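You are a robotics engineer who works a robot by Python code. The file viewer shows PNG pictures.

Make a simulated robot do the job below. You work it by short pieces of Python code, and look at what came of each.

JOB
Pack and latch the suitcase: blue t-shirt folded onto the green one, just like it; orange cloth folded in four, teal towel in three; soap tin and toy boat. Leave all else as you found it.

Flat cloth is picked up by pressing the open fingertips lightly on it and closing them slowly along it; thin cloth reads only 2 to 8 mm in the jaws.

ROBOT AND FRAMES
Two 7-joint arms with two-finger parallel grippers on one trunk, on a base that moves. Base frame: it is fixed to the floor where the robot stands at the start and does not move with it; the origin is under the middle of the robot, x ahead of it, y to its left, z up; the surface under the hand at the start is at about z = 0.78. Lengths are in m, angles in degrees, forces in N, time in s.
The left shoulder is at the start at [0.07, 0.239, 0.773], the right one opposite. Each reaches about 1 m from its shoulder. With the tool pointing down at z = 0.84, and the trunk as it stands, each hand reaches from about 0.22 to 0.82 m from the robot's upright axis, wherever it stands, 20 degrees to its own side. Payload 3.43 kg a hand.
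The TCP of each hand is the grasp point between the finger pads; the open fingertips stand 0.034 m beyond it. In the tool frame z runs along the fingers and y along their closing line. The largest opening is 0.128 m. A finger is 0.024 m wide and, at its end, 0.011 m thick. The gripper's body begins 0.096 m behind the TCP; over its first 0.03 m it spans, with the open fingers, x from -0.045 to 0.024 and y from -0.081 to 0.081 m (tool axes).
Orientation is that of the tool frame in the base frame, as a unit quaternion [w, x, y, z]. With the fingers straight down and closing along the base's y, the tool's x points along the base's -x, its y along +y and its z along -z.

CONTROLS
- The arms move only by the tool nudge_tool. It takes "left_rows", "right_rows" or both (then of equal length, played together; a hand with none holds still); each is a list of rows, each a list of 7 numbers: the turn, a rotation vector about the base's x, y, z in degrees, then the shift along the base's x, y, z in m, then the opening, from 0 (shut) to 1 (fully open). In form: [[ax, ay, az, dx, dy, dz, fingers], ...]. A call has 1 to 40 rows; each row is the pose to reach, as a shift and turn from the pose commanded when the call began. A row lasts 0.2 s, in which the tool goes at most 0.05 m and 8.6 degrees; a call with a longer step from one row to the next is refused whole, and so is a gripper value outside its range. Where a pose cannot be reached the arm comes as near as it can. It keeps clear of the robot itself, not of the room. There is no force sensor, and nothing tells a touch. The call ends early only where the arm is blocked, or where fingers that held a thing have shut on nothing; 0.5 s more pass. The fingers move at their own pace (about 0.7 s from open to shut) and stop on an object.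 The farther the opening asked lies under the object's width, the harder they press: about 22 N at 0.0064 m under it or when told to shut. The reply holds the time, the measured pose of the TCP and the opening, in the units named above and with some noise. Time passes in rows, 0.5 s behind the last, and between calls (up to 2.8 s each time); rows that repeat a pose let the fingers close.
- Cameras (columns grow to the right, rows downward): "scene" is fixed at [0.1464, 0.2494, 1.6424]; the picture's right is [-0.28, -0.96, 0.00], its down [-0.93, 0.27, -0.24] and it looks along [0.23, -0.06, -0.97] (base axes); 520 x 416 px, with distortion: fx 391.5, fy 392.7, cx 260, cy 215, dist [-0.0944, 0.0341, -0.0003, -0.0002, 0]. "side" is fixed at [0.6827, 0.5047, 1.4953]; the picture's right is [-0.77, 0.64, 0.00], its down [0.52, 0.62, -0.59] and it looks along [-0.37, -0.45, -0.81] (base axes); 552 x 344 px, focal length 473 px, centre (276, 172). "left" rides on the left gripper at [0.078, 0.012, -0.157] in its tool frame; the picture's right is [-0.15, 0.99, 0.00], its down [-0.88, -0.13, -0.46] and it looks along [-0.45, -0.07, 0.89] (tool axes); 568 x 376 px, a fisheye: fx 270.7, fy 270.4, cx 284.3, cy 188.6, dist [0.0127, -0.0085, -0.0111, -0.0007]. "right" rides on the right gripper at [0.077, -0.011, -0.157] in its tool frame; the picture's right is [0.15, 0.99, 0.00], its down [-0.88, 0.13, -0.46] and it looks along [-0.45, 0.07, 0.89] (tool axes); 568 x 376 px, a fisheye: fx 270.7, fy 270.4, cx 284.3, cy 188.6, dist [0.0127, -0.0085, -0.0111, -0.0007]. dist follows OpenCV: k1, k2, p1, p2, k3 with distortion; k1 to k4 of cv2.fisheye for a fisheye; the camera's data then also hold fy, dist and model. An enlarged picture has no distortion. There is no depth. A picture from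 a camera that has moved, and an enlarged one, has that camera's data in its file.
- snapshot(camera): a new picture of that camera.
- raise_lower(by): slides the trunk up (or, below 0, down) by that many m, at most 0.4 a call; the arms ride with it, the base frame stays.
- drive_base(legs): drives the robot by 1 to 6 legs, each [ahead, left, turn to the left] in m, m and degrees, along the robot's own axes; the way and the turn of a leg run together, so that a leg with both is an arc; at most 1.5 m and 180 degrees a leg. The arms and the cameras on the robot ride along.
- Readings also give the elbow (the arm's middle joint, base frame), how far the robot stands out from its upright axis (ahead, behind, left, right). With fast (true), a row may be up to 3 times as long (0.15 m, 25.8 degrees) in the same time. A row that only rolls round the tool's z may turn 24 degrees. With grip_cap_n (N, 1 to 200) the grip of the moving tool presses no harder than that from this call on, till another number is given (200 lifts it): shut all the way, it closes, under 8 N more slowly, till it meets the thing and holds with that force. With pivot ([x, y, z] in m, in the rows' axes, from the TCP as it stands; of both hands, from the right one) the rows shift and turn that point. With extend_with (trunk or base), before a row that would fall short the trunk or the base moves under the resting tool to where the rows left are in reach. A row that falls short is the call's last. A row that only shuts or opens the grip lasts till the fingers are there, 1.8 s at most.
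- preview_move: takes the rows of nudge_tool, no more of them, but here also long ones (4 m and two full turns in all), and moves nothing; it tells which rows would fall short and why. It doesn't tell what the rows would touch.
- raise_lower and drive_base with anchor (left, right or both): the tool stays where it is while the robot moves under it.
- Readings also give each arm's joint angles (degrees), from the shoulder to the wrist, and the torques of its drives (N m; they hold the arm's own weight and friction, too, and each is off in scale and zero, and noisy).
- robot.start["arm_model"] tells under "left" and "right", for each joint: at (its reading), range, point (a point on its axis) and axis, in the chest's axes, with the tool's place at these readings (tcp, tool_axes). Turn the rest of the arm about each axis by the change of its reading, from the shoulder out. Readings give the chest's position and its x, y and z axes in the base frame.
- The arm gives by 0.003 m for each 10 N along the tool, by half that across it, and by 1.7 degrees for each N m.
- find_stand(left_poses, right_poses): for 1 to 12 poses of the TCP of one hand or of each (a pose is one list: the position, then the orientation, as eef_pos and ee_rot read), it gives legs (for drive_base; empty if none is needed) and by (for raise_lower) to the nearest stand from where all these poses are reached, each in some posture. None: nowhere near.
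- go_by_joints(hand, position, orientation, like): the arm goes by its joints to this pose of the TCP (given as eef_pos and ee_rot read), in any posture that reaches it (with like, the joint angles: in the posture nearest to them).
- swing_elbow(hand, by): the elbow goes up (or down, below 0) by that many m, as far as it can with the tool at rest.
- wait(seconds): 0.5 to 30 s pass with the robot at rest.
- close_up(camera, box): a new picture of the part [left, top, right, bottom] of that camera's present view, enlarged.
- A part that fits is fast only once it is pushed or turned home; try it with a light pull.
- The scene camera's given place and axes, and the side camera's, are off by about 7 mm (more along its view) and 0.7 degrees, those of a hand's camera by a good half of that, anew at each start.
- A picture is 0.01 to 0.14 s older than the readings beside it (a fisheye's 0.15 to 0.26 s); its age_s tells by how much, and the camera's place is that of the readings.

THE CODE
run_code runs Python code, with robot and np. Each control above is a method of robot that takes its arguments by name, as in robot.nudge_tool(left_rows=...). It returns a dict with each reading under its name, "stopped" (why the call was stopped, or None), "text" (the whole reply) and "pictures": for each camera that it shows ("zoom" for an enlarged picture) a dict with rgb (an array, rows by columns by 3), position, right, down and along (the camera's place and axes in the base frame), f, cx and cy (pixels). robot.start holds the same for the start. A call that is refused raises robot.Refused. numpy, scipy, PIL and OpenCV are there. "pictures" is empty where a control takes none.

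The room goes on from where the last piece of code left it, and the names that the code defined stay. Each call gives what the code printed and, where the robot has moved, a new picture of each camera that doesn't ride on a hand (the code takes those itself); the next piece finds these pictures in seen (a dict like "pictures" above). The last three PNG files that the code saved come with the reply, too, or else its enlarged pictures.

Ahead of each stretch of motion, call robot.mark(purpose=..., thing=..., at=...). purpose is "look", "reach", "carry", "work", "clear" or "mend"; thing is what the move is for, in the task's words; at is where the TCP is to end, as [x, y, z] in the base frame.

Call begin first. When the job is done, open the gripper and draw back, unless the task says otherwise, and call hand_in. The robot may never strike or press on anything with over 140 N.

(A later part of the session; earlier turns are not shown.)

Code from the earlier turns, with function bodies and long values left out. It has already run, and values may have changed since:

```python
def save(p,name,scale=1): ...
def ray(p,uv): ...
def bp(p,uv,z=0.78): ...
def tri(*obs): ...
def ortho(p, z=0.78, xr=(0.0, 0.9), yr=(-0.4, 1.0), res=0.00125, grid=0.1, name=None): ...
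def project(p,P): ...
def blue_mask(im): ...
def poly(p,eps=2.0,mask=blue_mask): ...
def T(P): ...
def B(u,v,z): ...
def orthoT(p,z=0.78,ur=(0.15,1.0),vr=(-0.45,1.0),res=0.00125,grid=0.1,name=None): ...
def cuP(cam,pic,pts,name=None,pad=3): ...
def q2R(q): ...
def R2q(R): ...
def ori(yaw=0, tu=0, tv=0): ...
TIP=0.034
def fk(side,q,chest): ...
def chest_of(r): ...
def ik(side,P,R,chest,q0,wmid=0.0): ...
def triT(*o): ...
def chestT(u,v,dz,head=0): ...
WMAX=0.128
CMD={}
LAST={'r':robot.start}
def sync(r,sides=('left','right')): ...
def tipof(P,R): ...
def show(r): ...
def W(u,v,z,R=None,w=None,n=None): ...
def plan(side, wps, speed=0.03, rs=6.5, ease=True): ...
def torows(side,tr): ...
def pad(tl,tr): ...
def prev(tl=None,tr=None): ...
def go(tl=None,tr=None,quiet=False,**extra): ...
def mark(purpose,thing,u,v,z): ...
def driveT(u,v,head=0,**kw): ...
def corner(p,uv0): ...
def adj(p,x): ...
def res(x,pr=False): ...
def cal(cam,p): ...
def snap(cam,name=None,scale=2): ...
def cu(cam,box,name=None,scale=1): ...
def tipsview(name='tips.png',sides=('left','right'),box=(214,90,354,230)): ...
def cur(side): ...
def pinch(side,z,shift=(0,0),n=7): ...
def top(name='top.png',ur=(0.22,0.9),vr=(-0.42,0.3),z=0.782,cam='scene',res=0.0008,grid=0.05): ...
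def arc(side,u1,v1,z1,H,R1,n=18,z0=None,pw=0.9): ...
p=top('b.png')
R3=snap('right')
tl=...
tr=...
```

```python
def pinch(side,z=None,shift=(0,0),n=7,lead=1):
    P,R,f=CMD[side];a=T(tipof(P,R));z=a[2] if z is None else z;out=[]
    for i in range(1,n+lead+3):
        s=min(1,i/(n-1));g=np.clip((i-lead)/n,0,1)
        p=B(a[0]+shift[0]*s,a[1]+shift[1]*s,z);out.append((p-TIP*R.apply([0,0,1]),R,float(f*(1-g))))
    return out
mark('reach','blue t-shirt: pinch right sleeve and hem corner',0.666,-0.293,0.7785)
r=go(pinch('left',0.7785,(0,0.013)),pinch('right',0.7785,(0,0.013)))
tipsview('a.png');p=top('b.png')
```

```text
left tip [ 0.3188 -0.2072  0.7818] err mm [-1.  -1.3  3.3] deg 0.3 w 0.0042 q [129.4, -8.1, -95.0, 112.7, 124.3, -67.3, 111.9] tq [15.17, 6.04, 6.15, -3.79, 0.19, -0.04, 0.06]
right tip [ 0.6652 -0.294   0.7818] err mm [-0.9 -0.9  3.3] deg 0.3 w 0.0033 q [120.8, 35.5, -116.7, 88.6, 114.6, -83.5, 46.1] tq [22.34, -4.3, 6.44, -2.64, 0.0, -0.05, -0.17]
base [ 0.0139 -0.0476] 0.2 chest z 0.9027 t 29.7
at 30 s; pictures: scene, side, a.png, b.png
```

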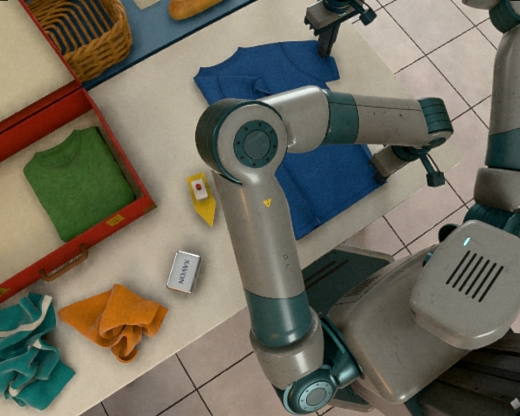

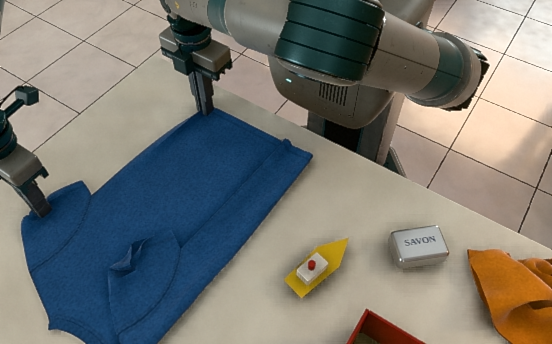

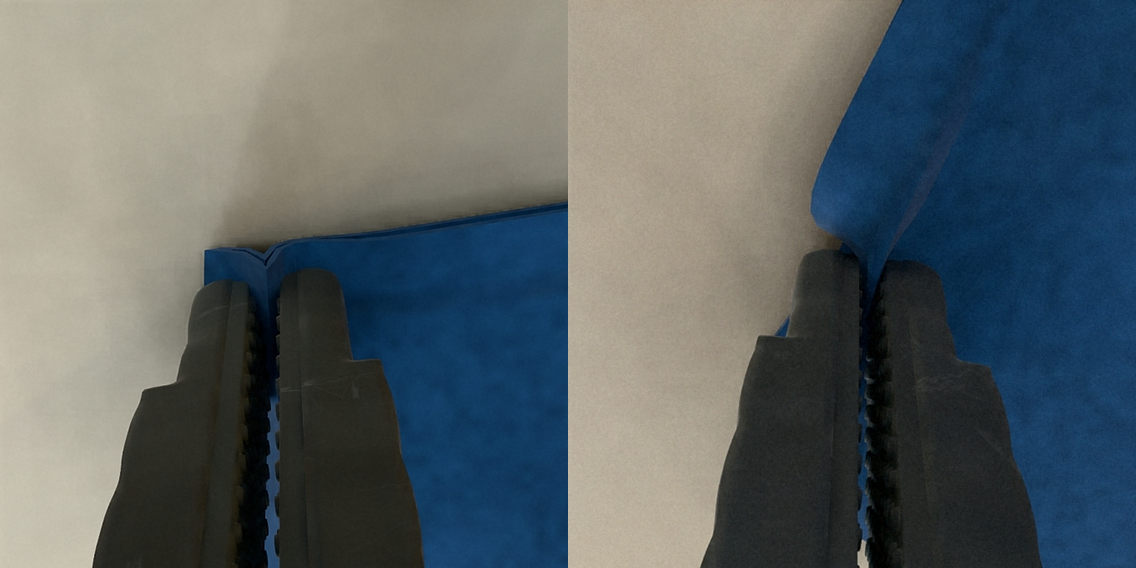

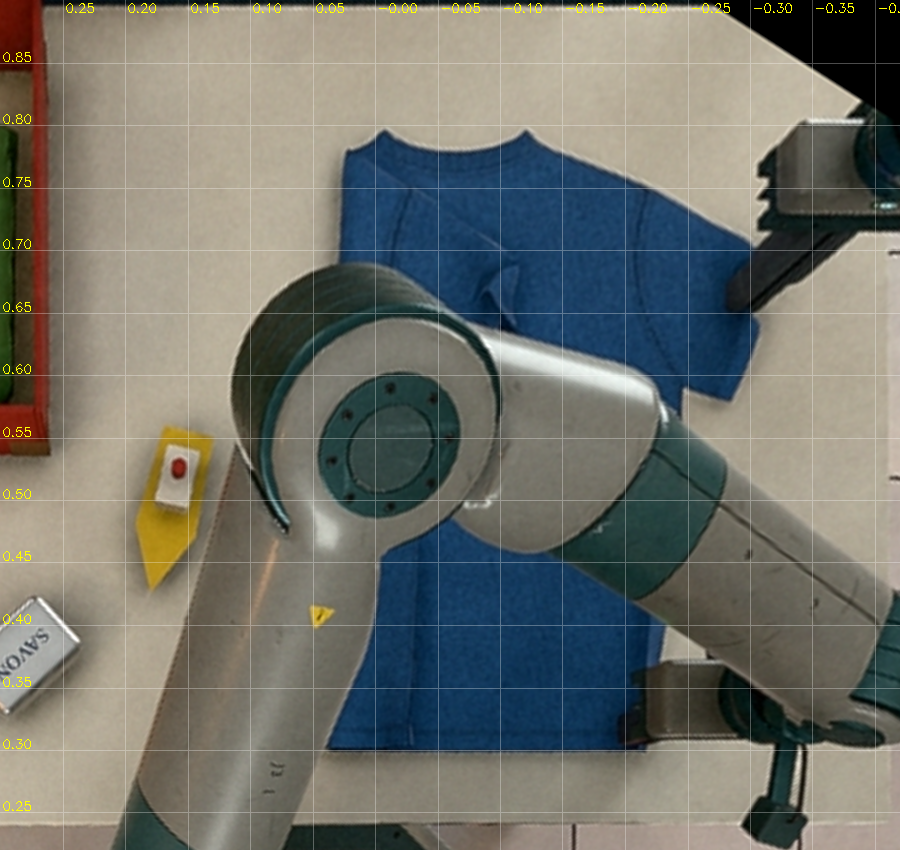

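```python
tr=arc('right',0.665,-0.042,0.804,0.108,ori(0,-45,-8),z0=0.783)
tl=arc('left',0.321,-0.113,0.803,0.034,ori(0,-42,14),z0=0.783)
prev(tl,tr)
```

```text
every row is in reach
at 30 s; pictures: scene, side
```

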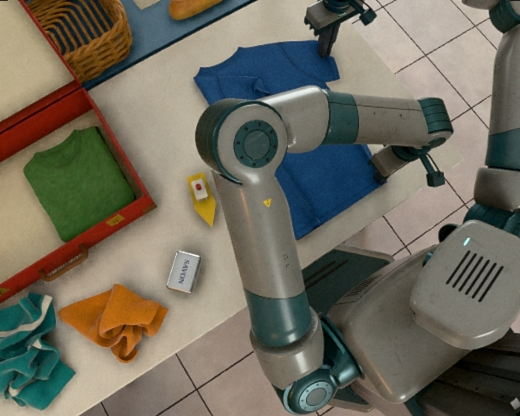

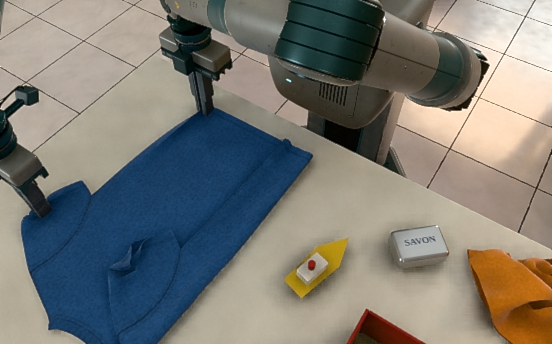

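```python
mark('work','blue t-shirt: fold right side in',0.665,-0.042,0.804)
r=go(tl,tr)
tipsview('a.png',box=(174,60,394,260));p=top('b.png')
```

```text
left tip [ 0.3202 -0.1145  0.8044] err mm [-0.8 -1.4  1.4] deg 0.3 w 0.0039 q [108.5, 32.2, -90.4, 139.1, 112.0, -40.9, 98.4] tq [19.12, -1.41, 8.11, -2.69, 0.3, 0.96, 0.05]
right tip [ 0.6646 -0.043   0.8051] err mm [-0.4 -1.   1.1] deg 0.2 w 0.0033 q [119.0, -18.2, -125.6, 59.8, 109.5, -106.8, 57.4] tq [26.42, 7.76, 4.68, -4.4, -0.59, -0.58, -0.19]
base [ 0.0139 -0.0476] 0.2 chest z 0.9028 t 34.7
at 35 s; pictures: scene, side, a.png, b.png
```

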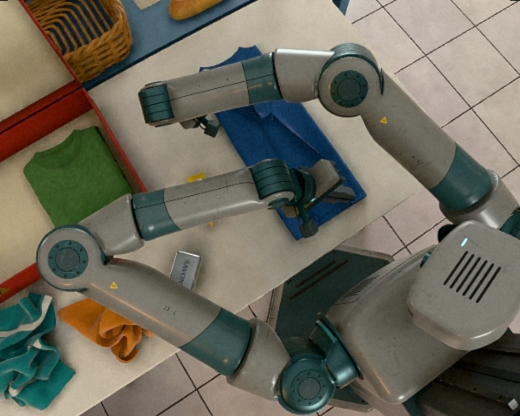

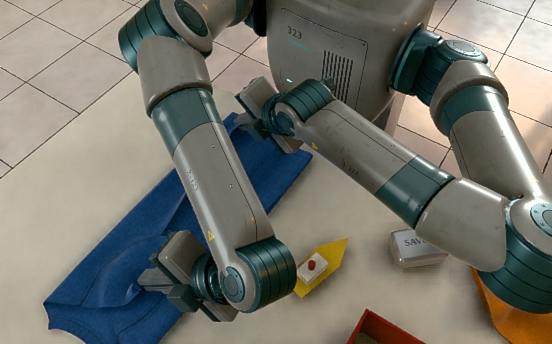

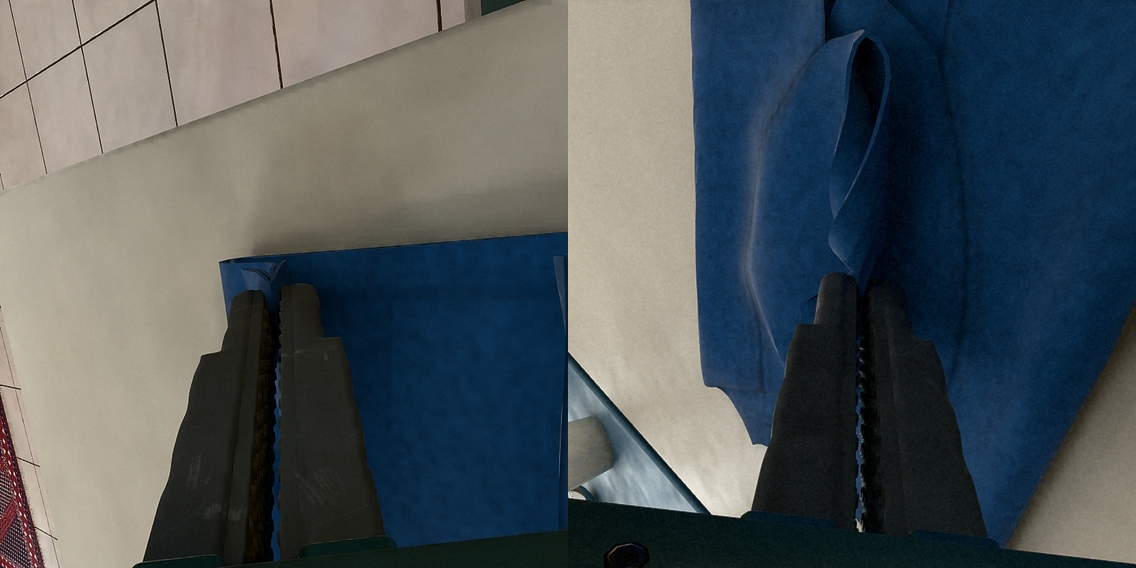

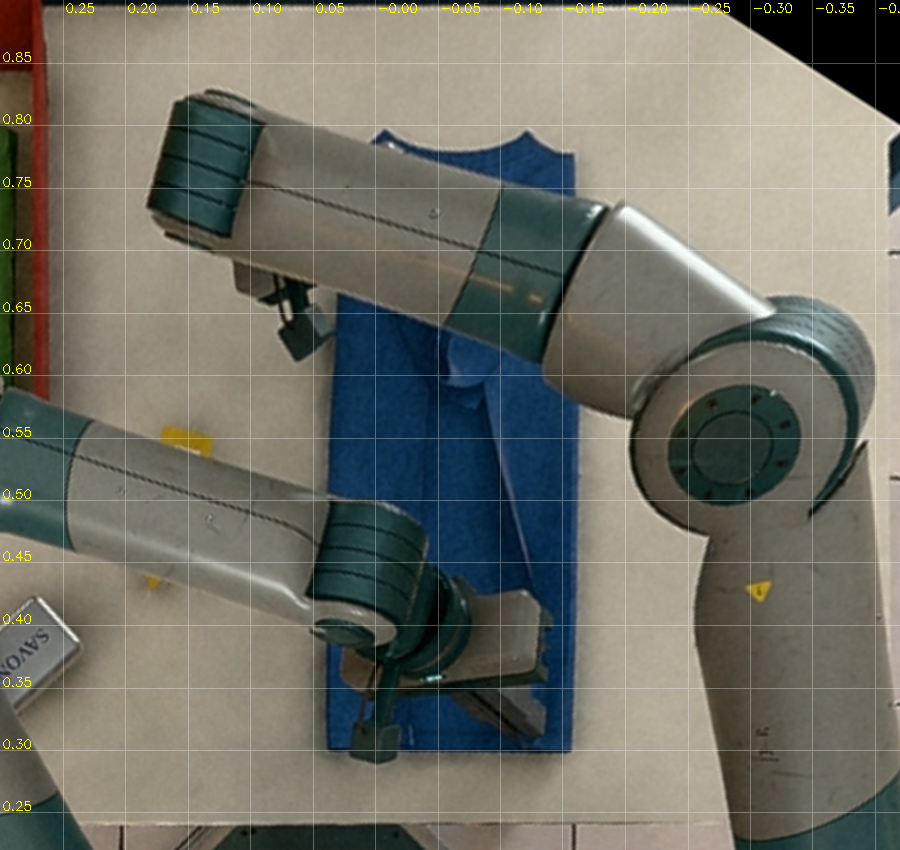

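```python
RL=ori(-90,-10);RR=ori(90,10)
tl=plan('left',[W(0.321,-0.106,0.805,w=0.024,n=2),W(0.321,-0.06,0.813,w=0.03,n=3),W(0.33,0.01,0.86,ori(-12,-25,8),0.04,n=4),W(0.36,0.08,0.88,ori(-55,-14,2),n=6),W(0.33,0.022,0.84,RL,n=7)])
tr=plan('right',[W(0.665,-0.035,0.806,w=0.024,n=2),W(0.665,0.005,0.816,w=0.03,n=3),W(0.64,0.0,0.875,ori(12,-25,-4),0.04,n=4),W(0.50,-0.16,0.89,ori(55,0,0),n=7),W(0.33,-0.143,0.84,RR,n=9)])
prev(tl,tr)
mark('clear','blue t-shirt',0.33,0.022,0.84)
r=go(tl,tr)
snap('left','a.png');snap('right','b.png');d=cu('side',[20,90,360,344],'c.png',2)
```

```text
right hand would fall short: row 5 (row 5: the arm would meet the robot's body; short by 0.01 m and 0.0 degrees; another posture of the arm reaches the last pose; with extend_with the robot looks for a place from which the rows are in reach)
left tip [ 0.3203 -0.0614  0.8142] err mm [ -1.6 -67.3 -34.7] deg 91.5 w 0.03 q [107.5, 41.2, -87.1, 141.4, 119.0, -46.0, 91.0] tq [17.17, -2.57, 8.25, -3.74, 0.35, 0.76, 0.08]
right tip [ 0.6663 -0.0036  0.8133] err mm [331.6 169.1 -36.4] deg 99.0 w 0.0282 q [113.7, -22.3, -118.1, 48.6, 101.3, -114.4, 53.9] tq [25.56, 6.54, 3.98, -5.35, -0.45, -0.56, -0.31]
base [ 0.0139 -0.0476] 0.1 chest z 0.9029 t 36.6
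at 37 s; pictures: scene, side, a.png, b.png, c.png
```

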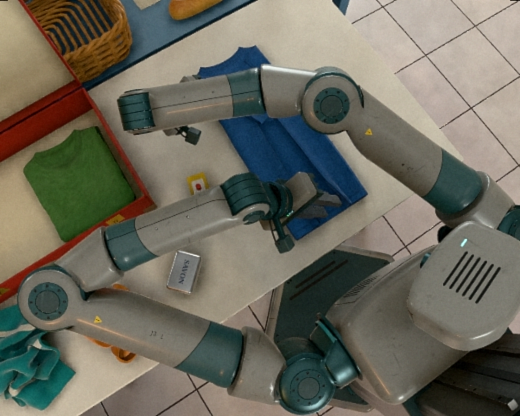

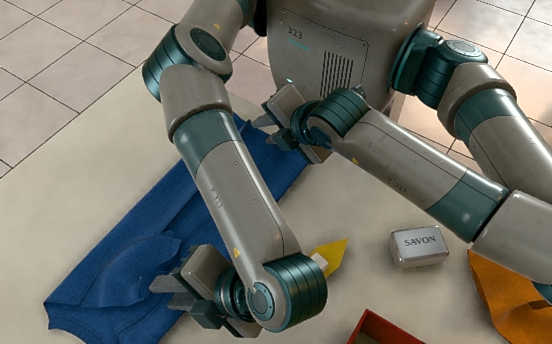

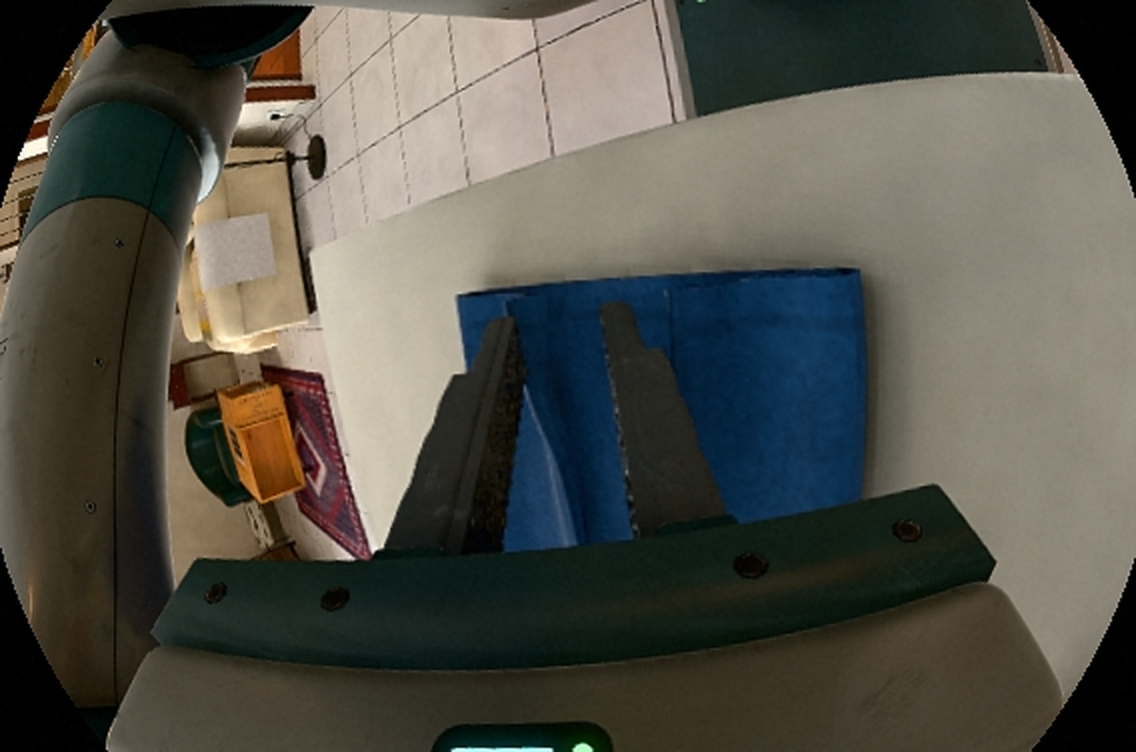

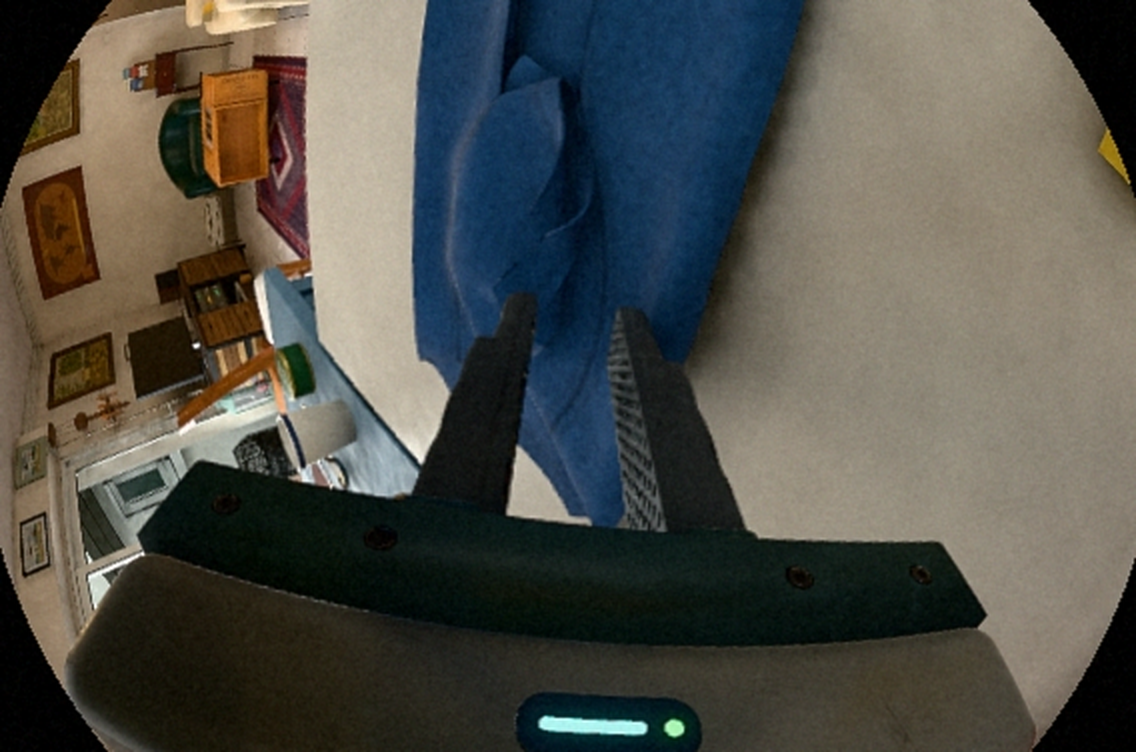

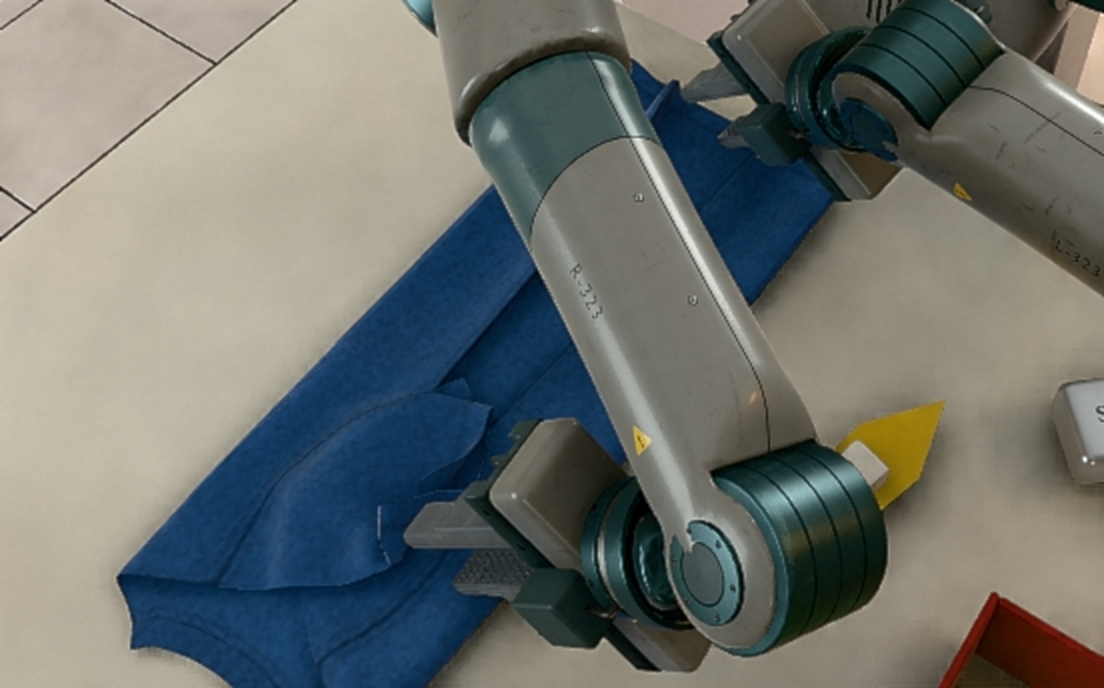

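```python
print(r['text'][:400])
sync(r)
CMD['left']=(CMD['left'][0],CMD['left'][1],0.03/WMAX);CMD['right']=(CMD['right'][0],CMD['right'][1],0.03/WMAX)
def prev(tl=None,tr=None,pr=True):
    tl,tr=pad(tl,tr);kw={};n=len(tl or tr)
    idx=list(range(n)) if n<=40 else [int(round(i)) for i in np.linspace(0,n-1,40)]
    if tl: kw['left_rows']=torows('left',[tl[i] for i in idx])
    if tr: kw['right_rows']=torows('right',[tr[i] for i in idx])
    t=robot.preview_move(**kw)['text']
    if pr: print(n,'rows:',t)
    return 'every row is in reach' in t
def go(tl=None,tr=None,quiet=False,check=True,**extra):
    if check and not prev(tl,tr,False):
        prev(tl,tr);raise RuntimeError('not in reach; nothing moved')
    tl,tr=pad(tl,tr);n=len(tl or tr)
    for i in range(0,n,40):
        kw=dict(extra)
        if tl: kw['left_rows']=torows('left',tl[i:i+40])
        if tr: kw['right_rows']=torows('right',tr[i:i+40])
        r=robot.nudge_tool(**kw);LAST['r']=r
        bad=bool(r.get('stopped'))
        for s,t in (('left',tl),('right',tr)):
            if t:
                CMD[s]=t[i:i+40][-1]
                if np.linalg.norm(np.array(r[s+'_eef_pos'])-CMD[s][0])>0.02: bad=True
        if bad:
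            print(r['text']);show(r);sync(r)
            for s in CMD:
                if r[s+'_gripper_width']>0.015: CMD[s]=(CMD[s][0],CMD[s][1],min(1,r[s+'_gripper_width']/WMAX))
            raise RuntimeError('move ended early')
    if not quiet: show(r)
    return r
tl=plan('left',[W(0.33,-0.01,0.86,ori(-14,-25,8),0.04,n=4),W(0.345,0.04,0.875,ori(-52,-14,2),n=6),W(0.33,0.022,0.84,RL,n=6)])
tr=plan('right',[W(0.645,-0.02,0.87,ori(10,-22,-4),0.04,n=4),W(0.50,-0.16,0.885,ori(52,0,0),n=7),W(0.33,-0.143,0.84,RR,n=8)])
r=go(tl,tr)
snap('left','a.png');snap('right','b.png');d=cu('side',[20,90,360,344],'c.png',2)
```

```text
clock: 36.6
left_eef_pos: [0.3261, 0.0555, 0.8388]
left_ee_rot: [-0.061, -0.091, 0.924, -0.367]
left_gripper_width: 0.03
left_joint angles: [107.5, 41.2, -87.1, 141.4, 119.0, -46.0, 91.0]
left_joint torques: [17.17, -2.57, 8.25, -3.74, 0.35, 0.76, 0.08]
left_elbow: [0.266, 0.547, 1.008]
right_eef_pos: [0.6286, 0.2073, 0.8371]
right_ee_rot: [0.117, -0.161, 0.908, -0.37]
right_gripper_width: 0.0282

left tip [0.33   0.0225 0.8402] err mm [0.2 0.5 0.2] deg 0.3 w 0.0399 q [113.0, 31.5, -70.5, 138.9, 123.0, -85.2, 22.1] tq [17.14, -2.1, 7.03, -5.62, 0.1, 0.14, 0.01]
right tip [ 0.3296 -0.1425  0.8407] err mm [-0.3  0.4  0.7] deg 0.5 w 0.0402 q [120.0, 37.1, -78.2, 140.2, 125.5, -80.0, 16.4] tq [16.5, -3.23, 5.58, -5.03, -0.04, 0.18, -0.24]
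base [ 0.0139 -0.0476] 0.2 chest z 0.9025 t 41.7
at 42 s; pictures: scene, side, a.png, b.png, c.png
```

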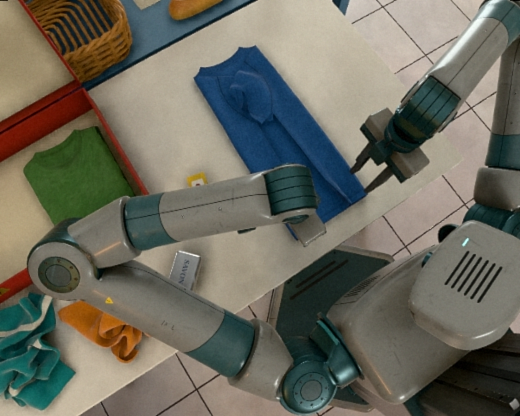

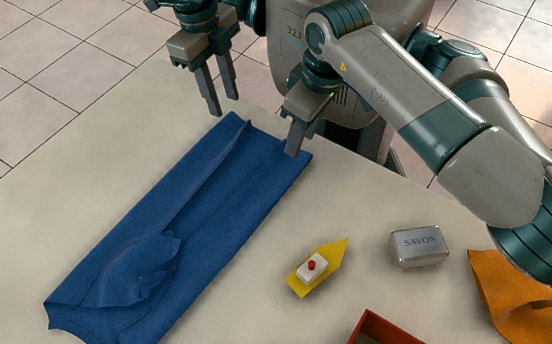

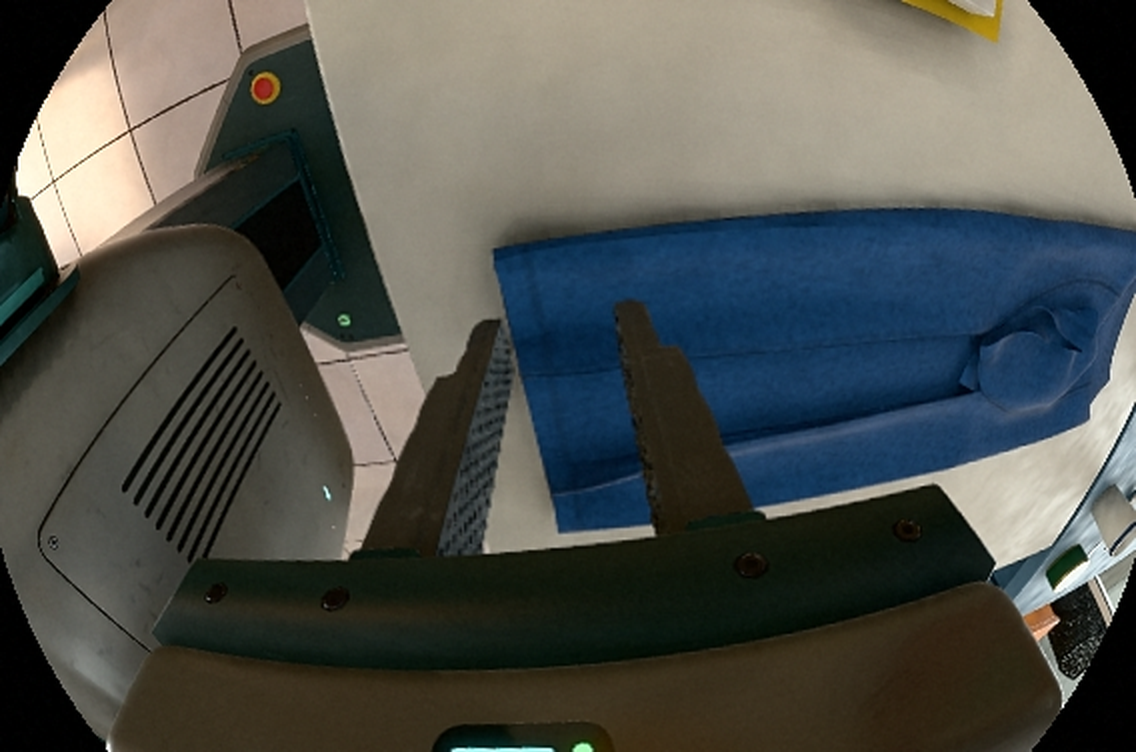

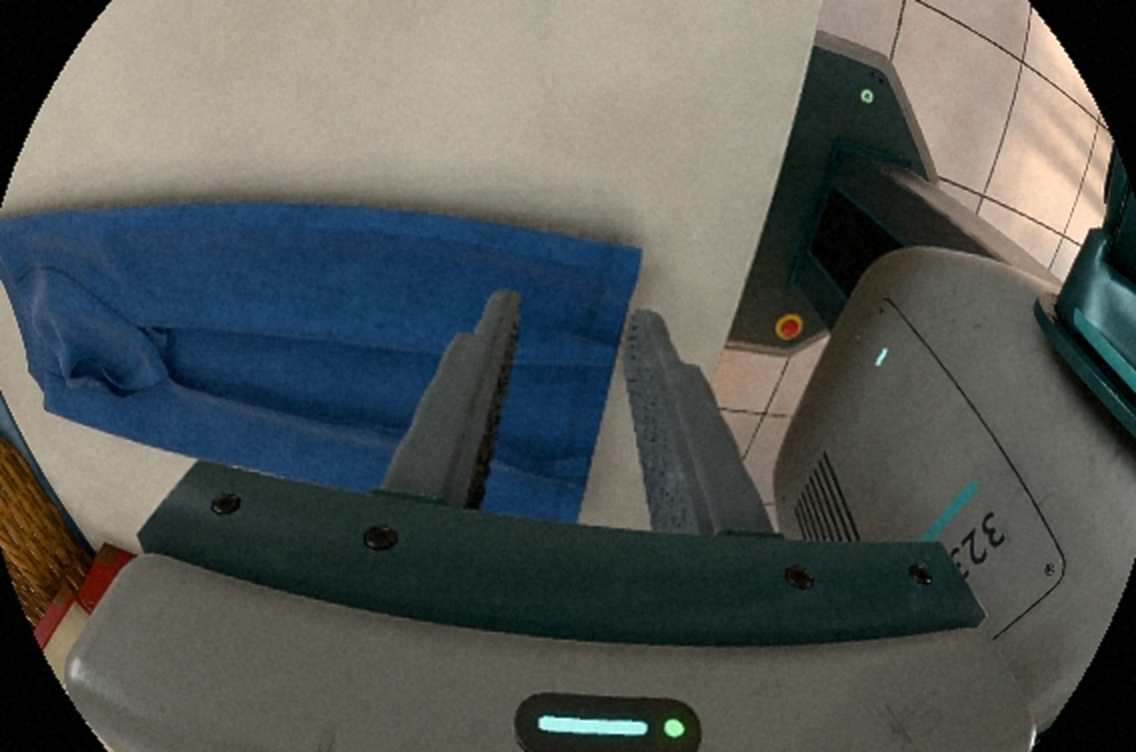

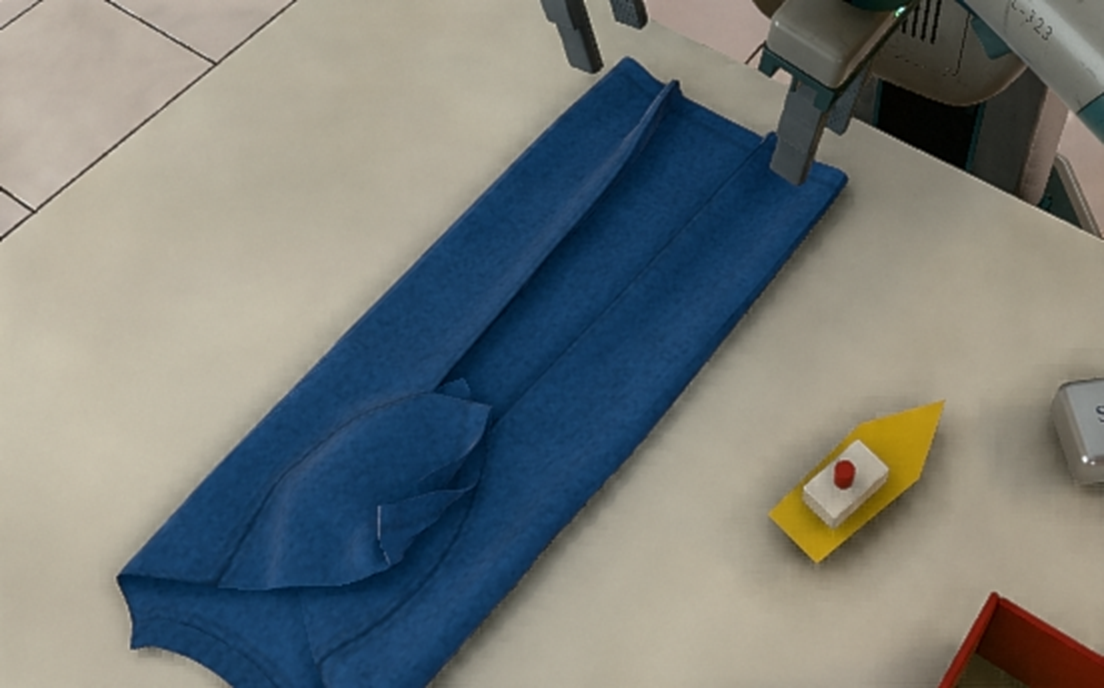

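```python
Lp=snap('left');Rp=snap('right');dd=cu('side',[200,95,340,190])
print(T(bp(Lp,(247.5,125),0.785)),T(bp(Rp,(320.5,124),0.785)))
print(triT((Lp,(247.5,125)),(d,(847/2,178/2))),triT((Rp,(320.5,124)),(d,(629/2,58/2))))
p=top('a.png',ur=(0.25,0.85),vr=(-0.3,0.15))
```

```text
[0.3017 0.0414 0.785 ] [ 0.3011 -0.1579  0.785 ]
(array([0.3021, 0.0415, 0.7886]), [0.0012, 0.0012]) (array([ 0.2976, -0.1561,  0.7861]), [0.0041, 0.0041])
at 42 s; pictures: a.png
```

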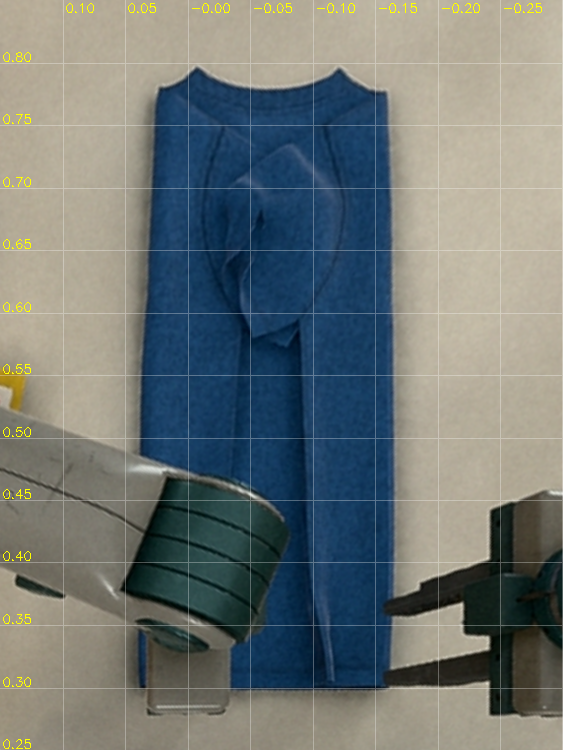

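```python
RL=ori(-90,-5);RR=ori(90,5)
mark('reach','blue t-shirt: hem corners',0.325,0.022,0.782)
tl=plan('left',[W(0.325,0.022,0.792,RL,0.036,n=3),W(0.325,0.022,0.782,n=2)])
tr=plan('right',[W(0.325,-0.139,0.792,RR,0.036,n=3),W(0.325,-0.139,0.782,n=2)])
r=go(tl,tr)
tipsview('a.png')
r=go(pinch('left',0.7812,(0.014,0)),pinch('right',0.7812,(0.014,0)))
tipsview('b.png');
```

```text
left tip [0.3243 0.0222 0.7845] err mm [-0.6  0.1  2.5] deg 0.2 w 0.0342 q [110.0, 27.0, -76.5, 142.9, 116.2, -84.5, 27.7] tq [15.8, -1.43, 5.26, -3.09, 0.34, -0.14, 0.06]
right tip [ 0.325  -0.1386  0.7849] err mm [0.2 0.4 2.9] deg 0.5 w 0.0363 q [117.3, 31.6, -84.3, 144.2, 117.9, -78.1, 22.7] tq [16.83, -1.83, 5.19, -3.47, -0.1, -0.07, -0.19]
base [ 0.0138 -0.0477] 0.2 chest z 0.9029 t 43.2
left tip [0.3377 0.0222 0.7844] err mm [-1.1 -0.   3.2] deg 0.5 w 0.0066 q [109.1, 27.7, -77.1, 140.9, 115.6, -85.7, 25.0] tq [16.55, -1.7, 4.96, -3.22, -0.45, -0.36, 0.08]
right tip [ 0.3376 -0.1386  0.7845] err mm [-1.3  0.4  3.3] deg 0.7 w 0.0048 q [116.4, 32.1, -84.9, 142.5, 117.1, -79.1, 20.7] tq [16.17, -2.68, 3.99, -2.98, -0.35, -0.24, -0.09]
base [ 0.0139 -0.0476] 0.2 chest z 0.9028 t 50.1
at 50 s; pictures: scene, side, a.png, b.png
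```

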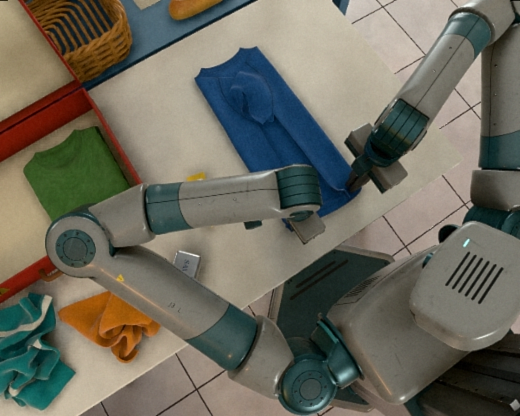

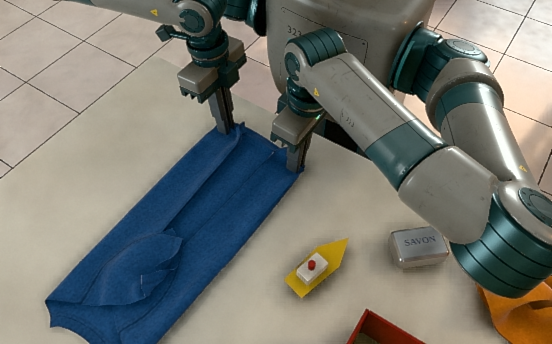

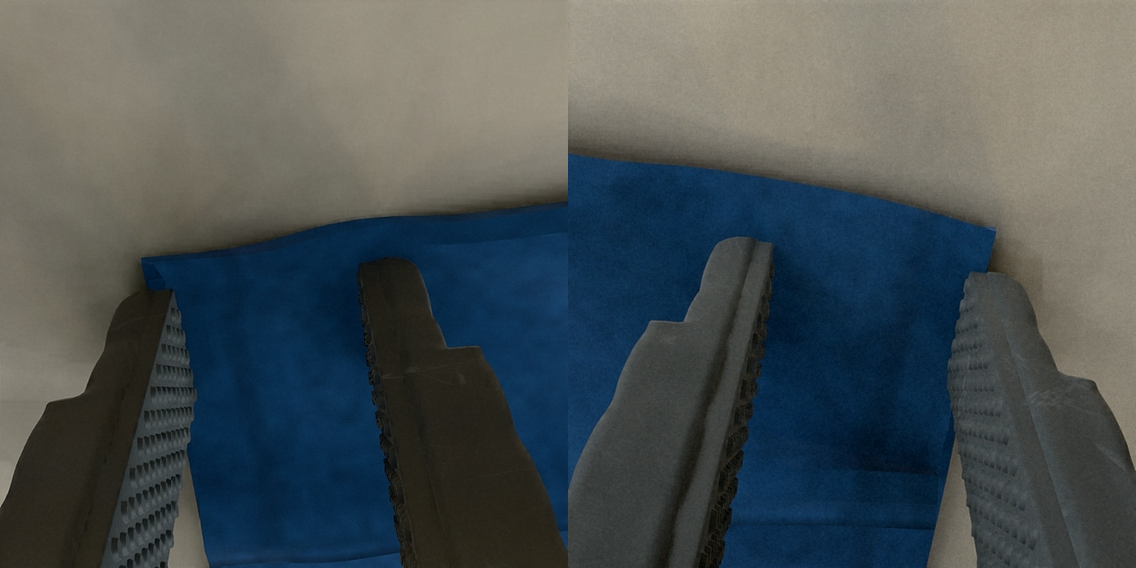

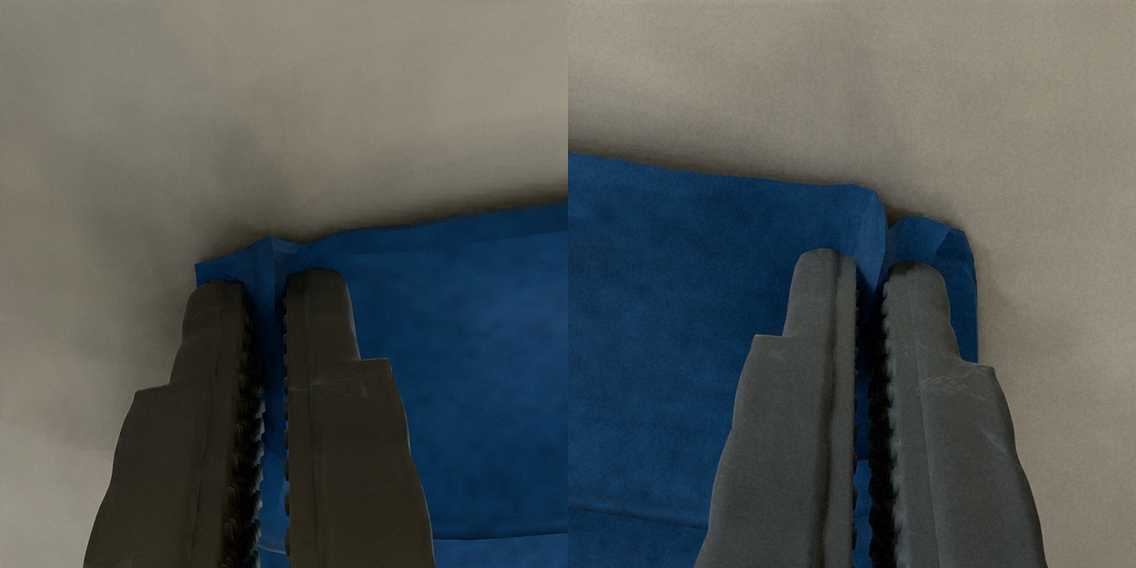

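```python
tl=arc('left',0.727,0.013,0.808,0.165,ori(-90,-5,15),n=24,z0=0.786)
tr=arc('right',0.727,-0.148,0.808,0.165,ori(90,5,15),n=24,z0=0.786)
mark('work','blue t-shirt: fold hem up to the shoulders',0.727,0.013,0.808)
r=go(tl,tr)
tipsview('a.png',box=(144,60,424,280));p=top('b.png',ur=(0.45,0.9),vr=(-0.3,0.15),res=0.0006);d=cu('side',[20,170,260,344],'c.png',2)
```

```text
left tip [0.7273 0.013  0.8078] err mm [ 0.5 -0.  -0.2] deg 0.4 w 0.0063 q [105.0, 4.4, -95.3, 37.6, 115.4, -108.9, -53.9] tq [30.12, 0.75, 5.91, -1.72, 0.17, -0.04, 0.12]
right tip [ 0.7267 -0.1475  0.8084] err mm [-0.3  0.5  0.4] deg 0.6 w 0.0045 q [105.9, 9.5, -97.4, 42.8, 116.9, -107.7, -53.8] tq [31.09, 0.81, 5.78, -1.66, 0.02, -0.3, -0.22]
base [ 0.0139 -0.0476] 0.2 chest z 0.9022 t 55.5
at 56 s; pictures: scene, side, a.png, b.png, c.png
```

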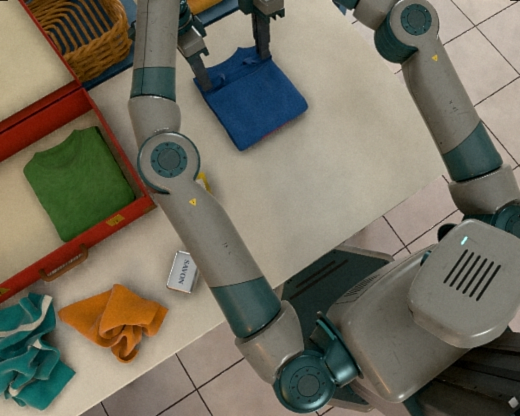

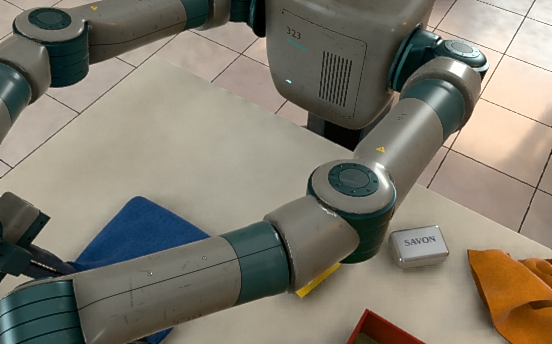

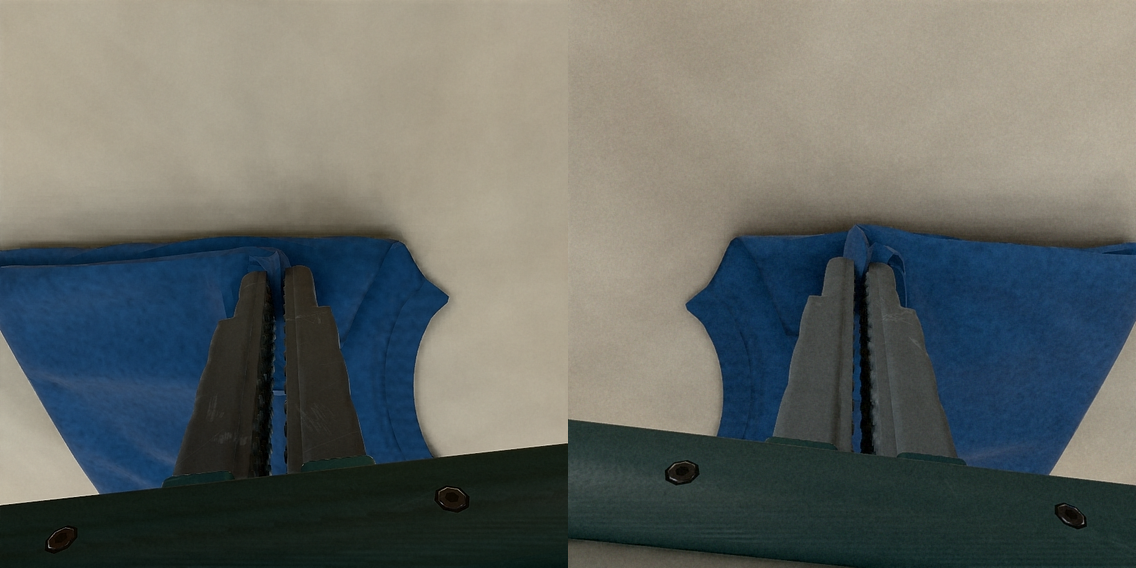

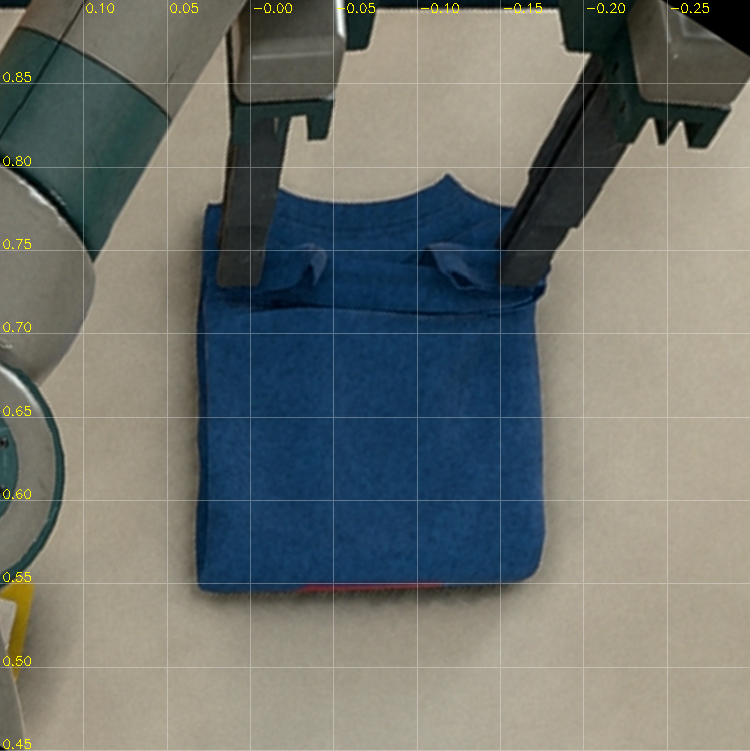

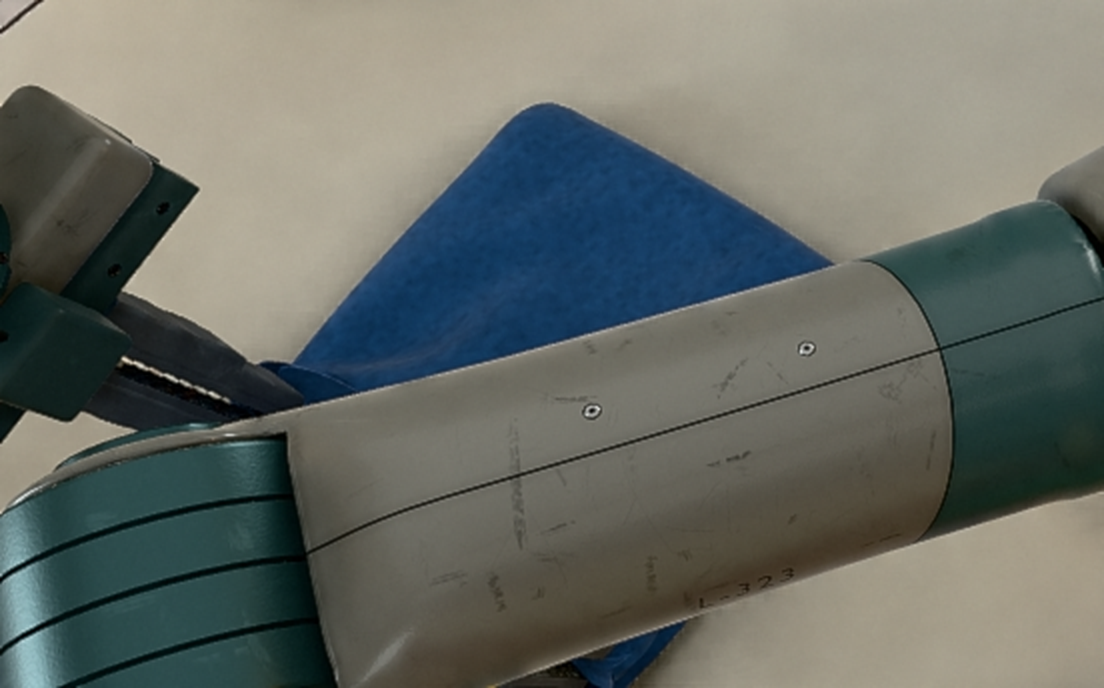

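```python
mark('clear','blue t-shirt hem',0.727,0.013,0.806)
tl=plan('left',[W(0.728,0.013,0.806,ori(-90,-5,5),0.044,n=3)])
tr=plan('right',[W(0.728,-0.146,0.806,ori(90,5,5),0.044,n=3)])
r=go(tl,tr)
tipsview('a.png',box=(184,80,384,260));p=top('b.png',ur=(0.6,0.85),vr=(-0.2,0.07),res=0.0004)
```

```text
left tip [0.7281 0.0133 0.8055] err mm [ 0.2  0.2 -0.5] deg 0.4 w 0.0444 q [107.7, 12.3, -96.8, 57.5, 113.2, -96.8, -44.6] tq [28.82, -0.01, 8.78, -2.32, 0.36, 0.06, 0.05]
right tip [ 0.7275 -0.1454  0.8059] err mm [-0.3  0.5 -0.1] deg 0.4 w 0.0435 q [107.8, 16.5, -96.7, 60.6, 112.7, -96.9, -45.0] tq [28.95, -0.45, 8.25, -2.1, 0.26, -0.07, -0.23]
base [ 0.0139 -0.0476] 0.2 chest z 0.9025 t 57.3
at 57 s; pictures: scene, side, a.png, b.png
```

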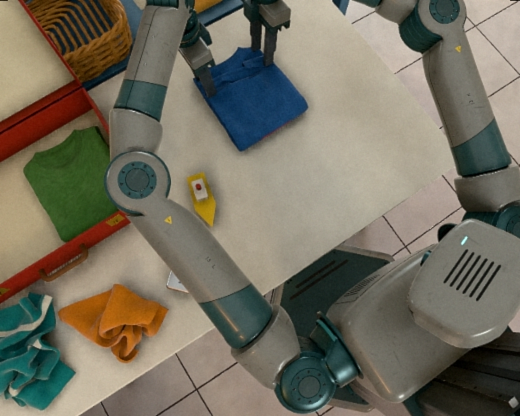

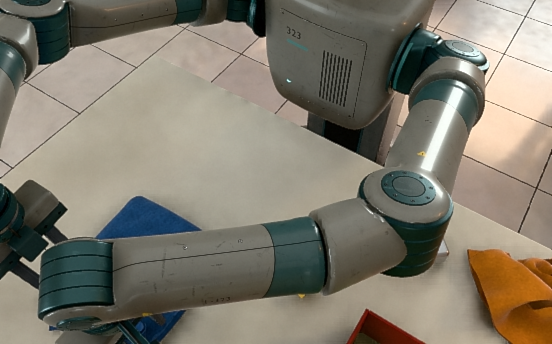

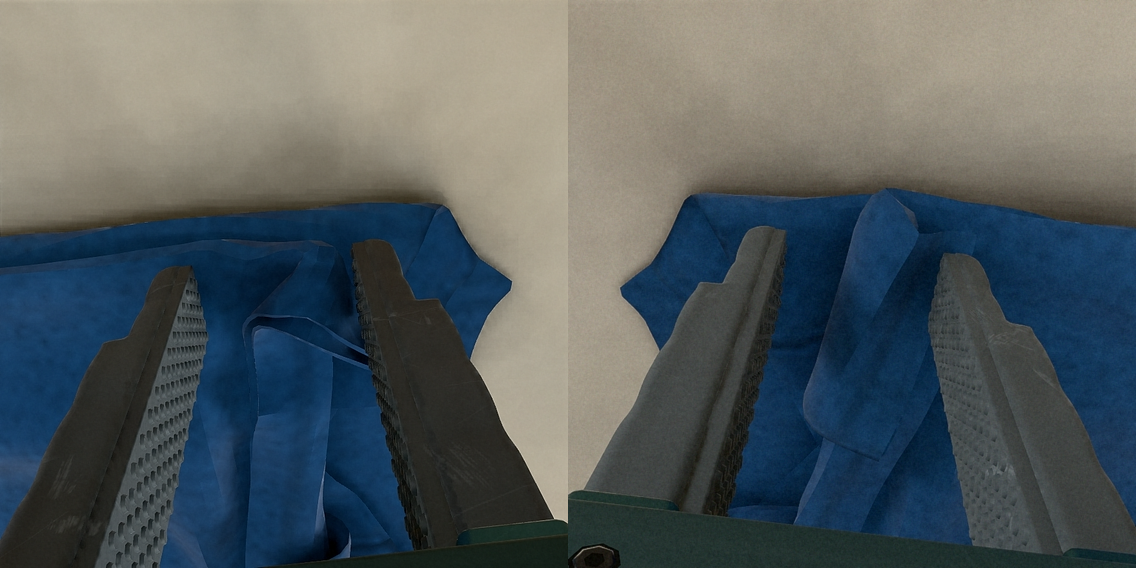

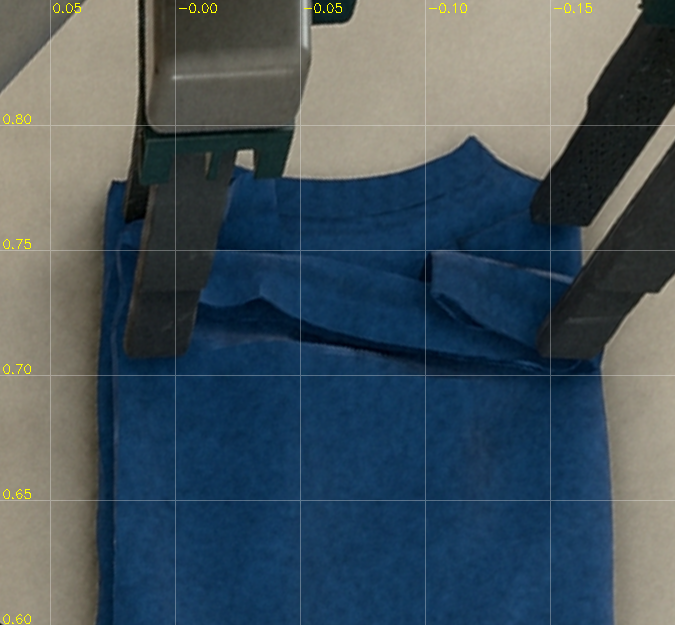

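```python
mark('work','blue t-shirt: brush the hem flat',0.80,0.005,0.81)
A=ori(-90,-5,-10);Bq=ori(90,5,-10)
def sw(v,R,u0): return [W(u0,v,0.808,R,n=3),W(u0+0.002,v,0.797,n=2),W(u0+0.02,v,0.799,n=2),W(0.755,v,0.806,n=2),W(0.785,v,0.803,n=2),W(0.815,v,0.803,n=2),W(0.815,v,0.85,n=2)]
tl=plan('left',sw(0.004,A,0.716));tr=plan('right',sw(-0.138,Bq,0.708))
r=go(tl,tr)
p=top('b.png',ur=(0.5,0.85),vr=(-0.22,0.09),res=0.0004);tipsview('a.png',box=(104,60,464,300));
```

```text
left tip [0.8156 0.004  0.8492] err mm [ 0.6 -0.  -0.8] deg 0.2 w 0.0444 q [110.2, 7.0, -97.3, 45.8, 105.1, -89.4, -50.9] tq [29.44, -0.11, 7.34, -2.35, -0.01, 0.3, 0.14]
right tip [ 0.815  -0.1376  0.8495] err mm [ 0.1  0.3 -0.5] deg 0.4 w 0.0435 q [110.6, 11.3, -98.0, 49.1, 105.7, -89.2, -51.4] tq [30.99, -0.24, 5.94, -1.68, -0.01, 0.23, -0.3]
base [ 0.0139 -0.0476] 0.2 chest z 0.9031 t 61.0
at 61 s; pictures: scene, side, b.png, a.png
```

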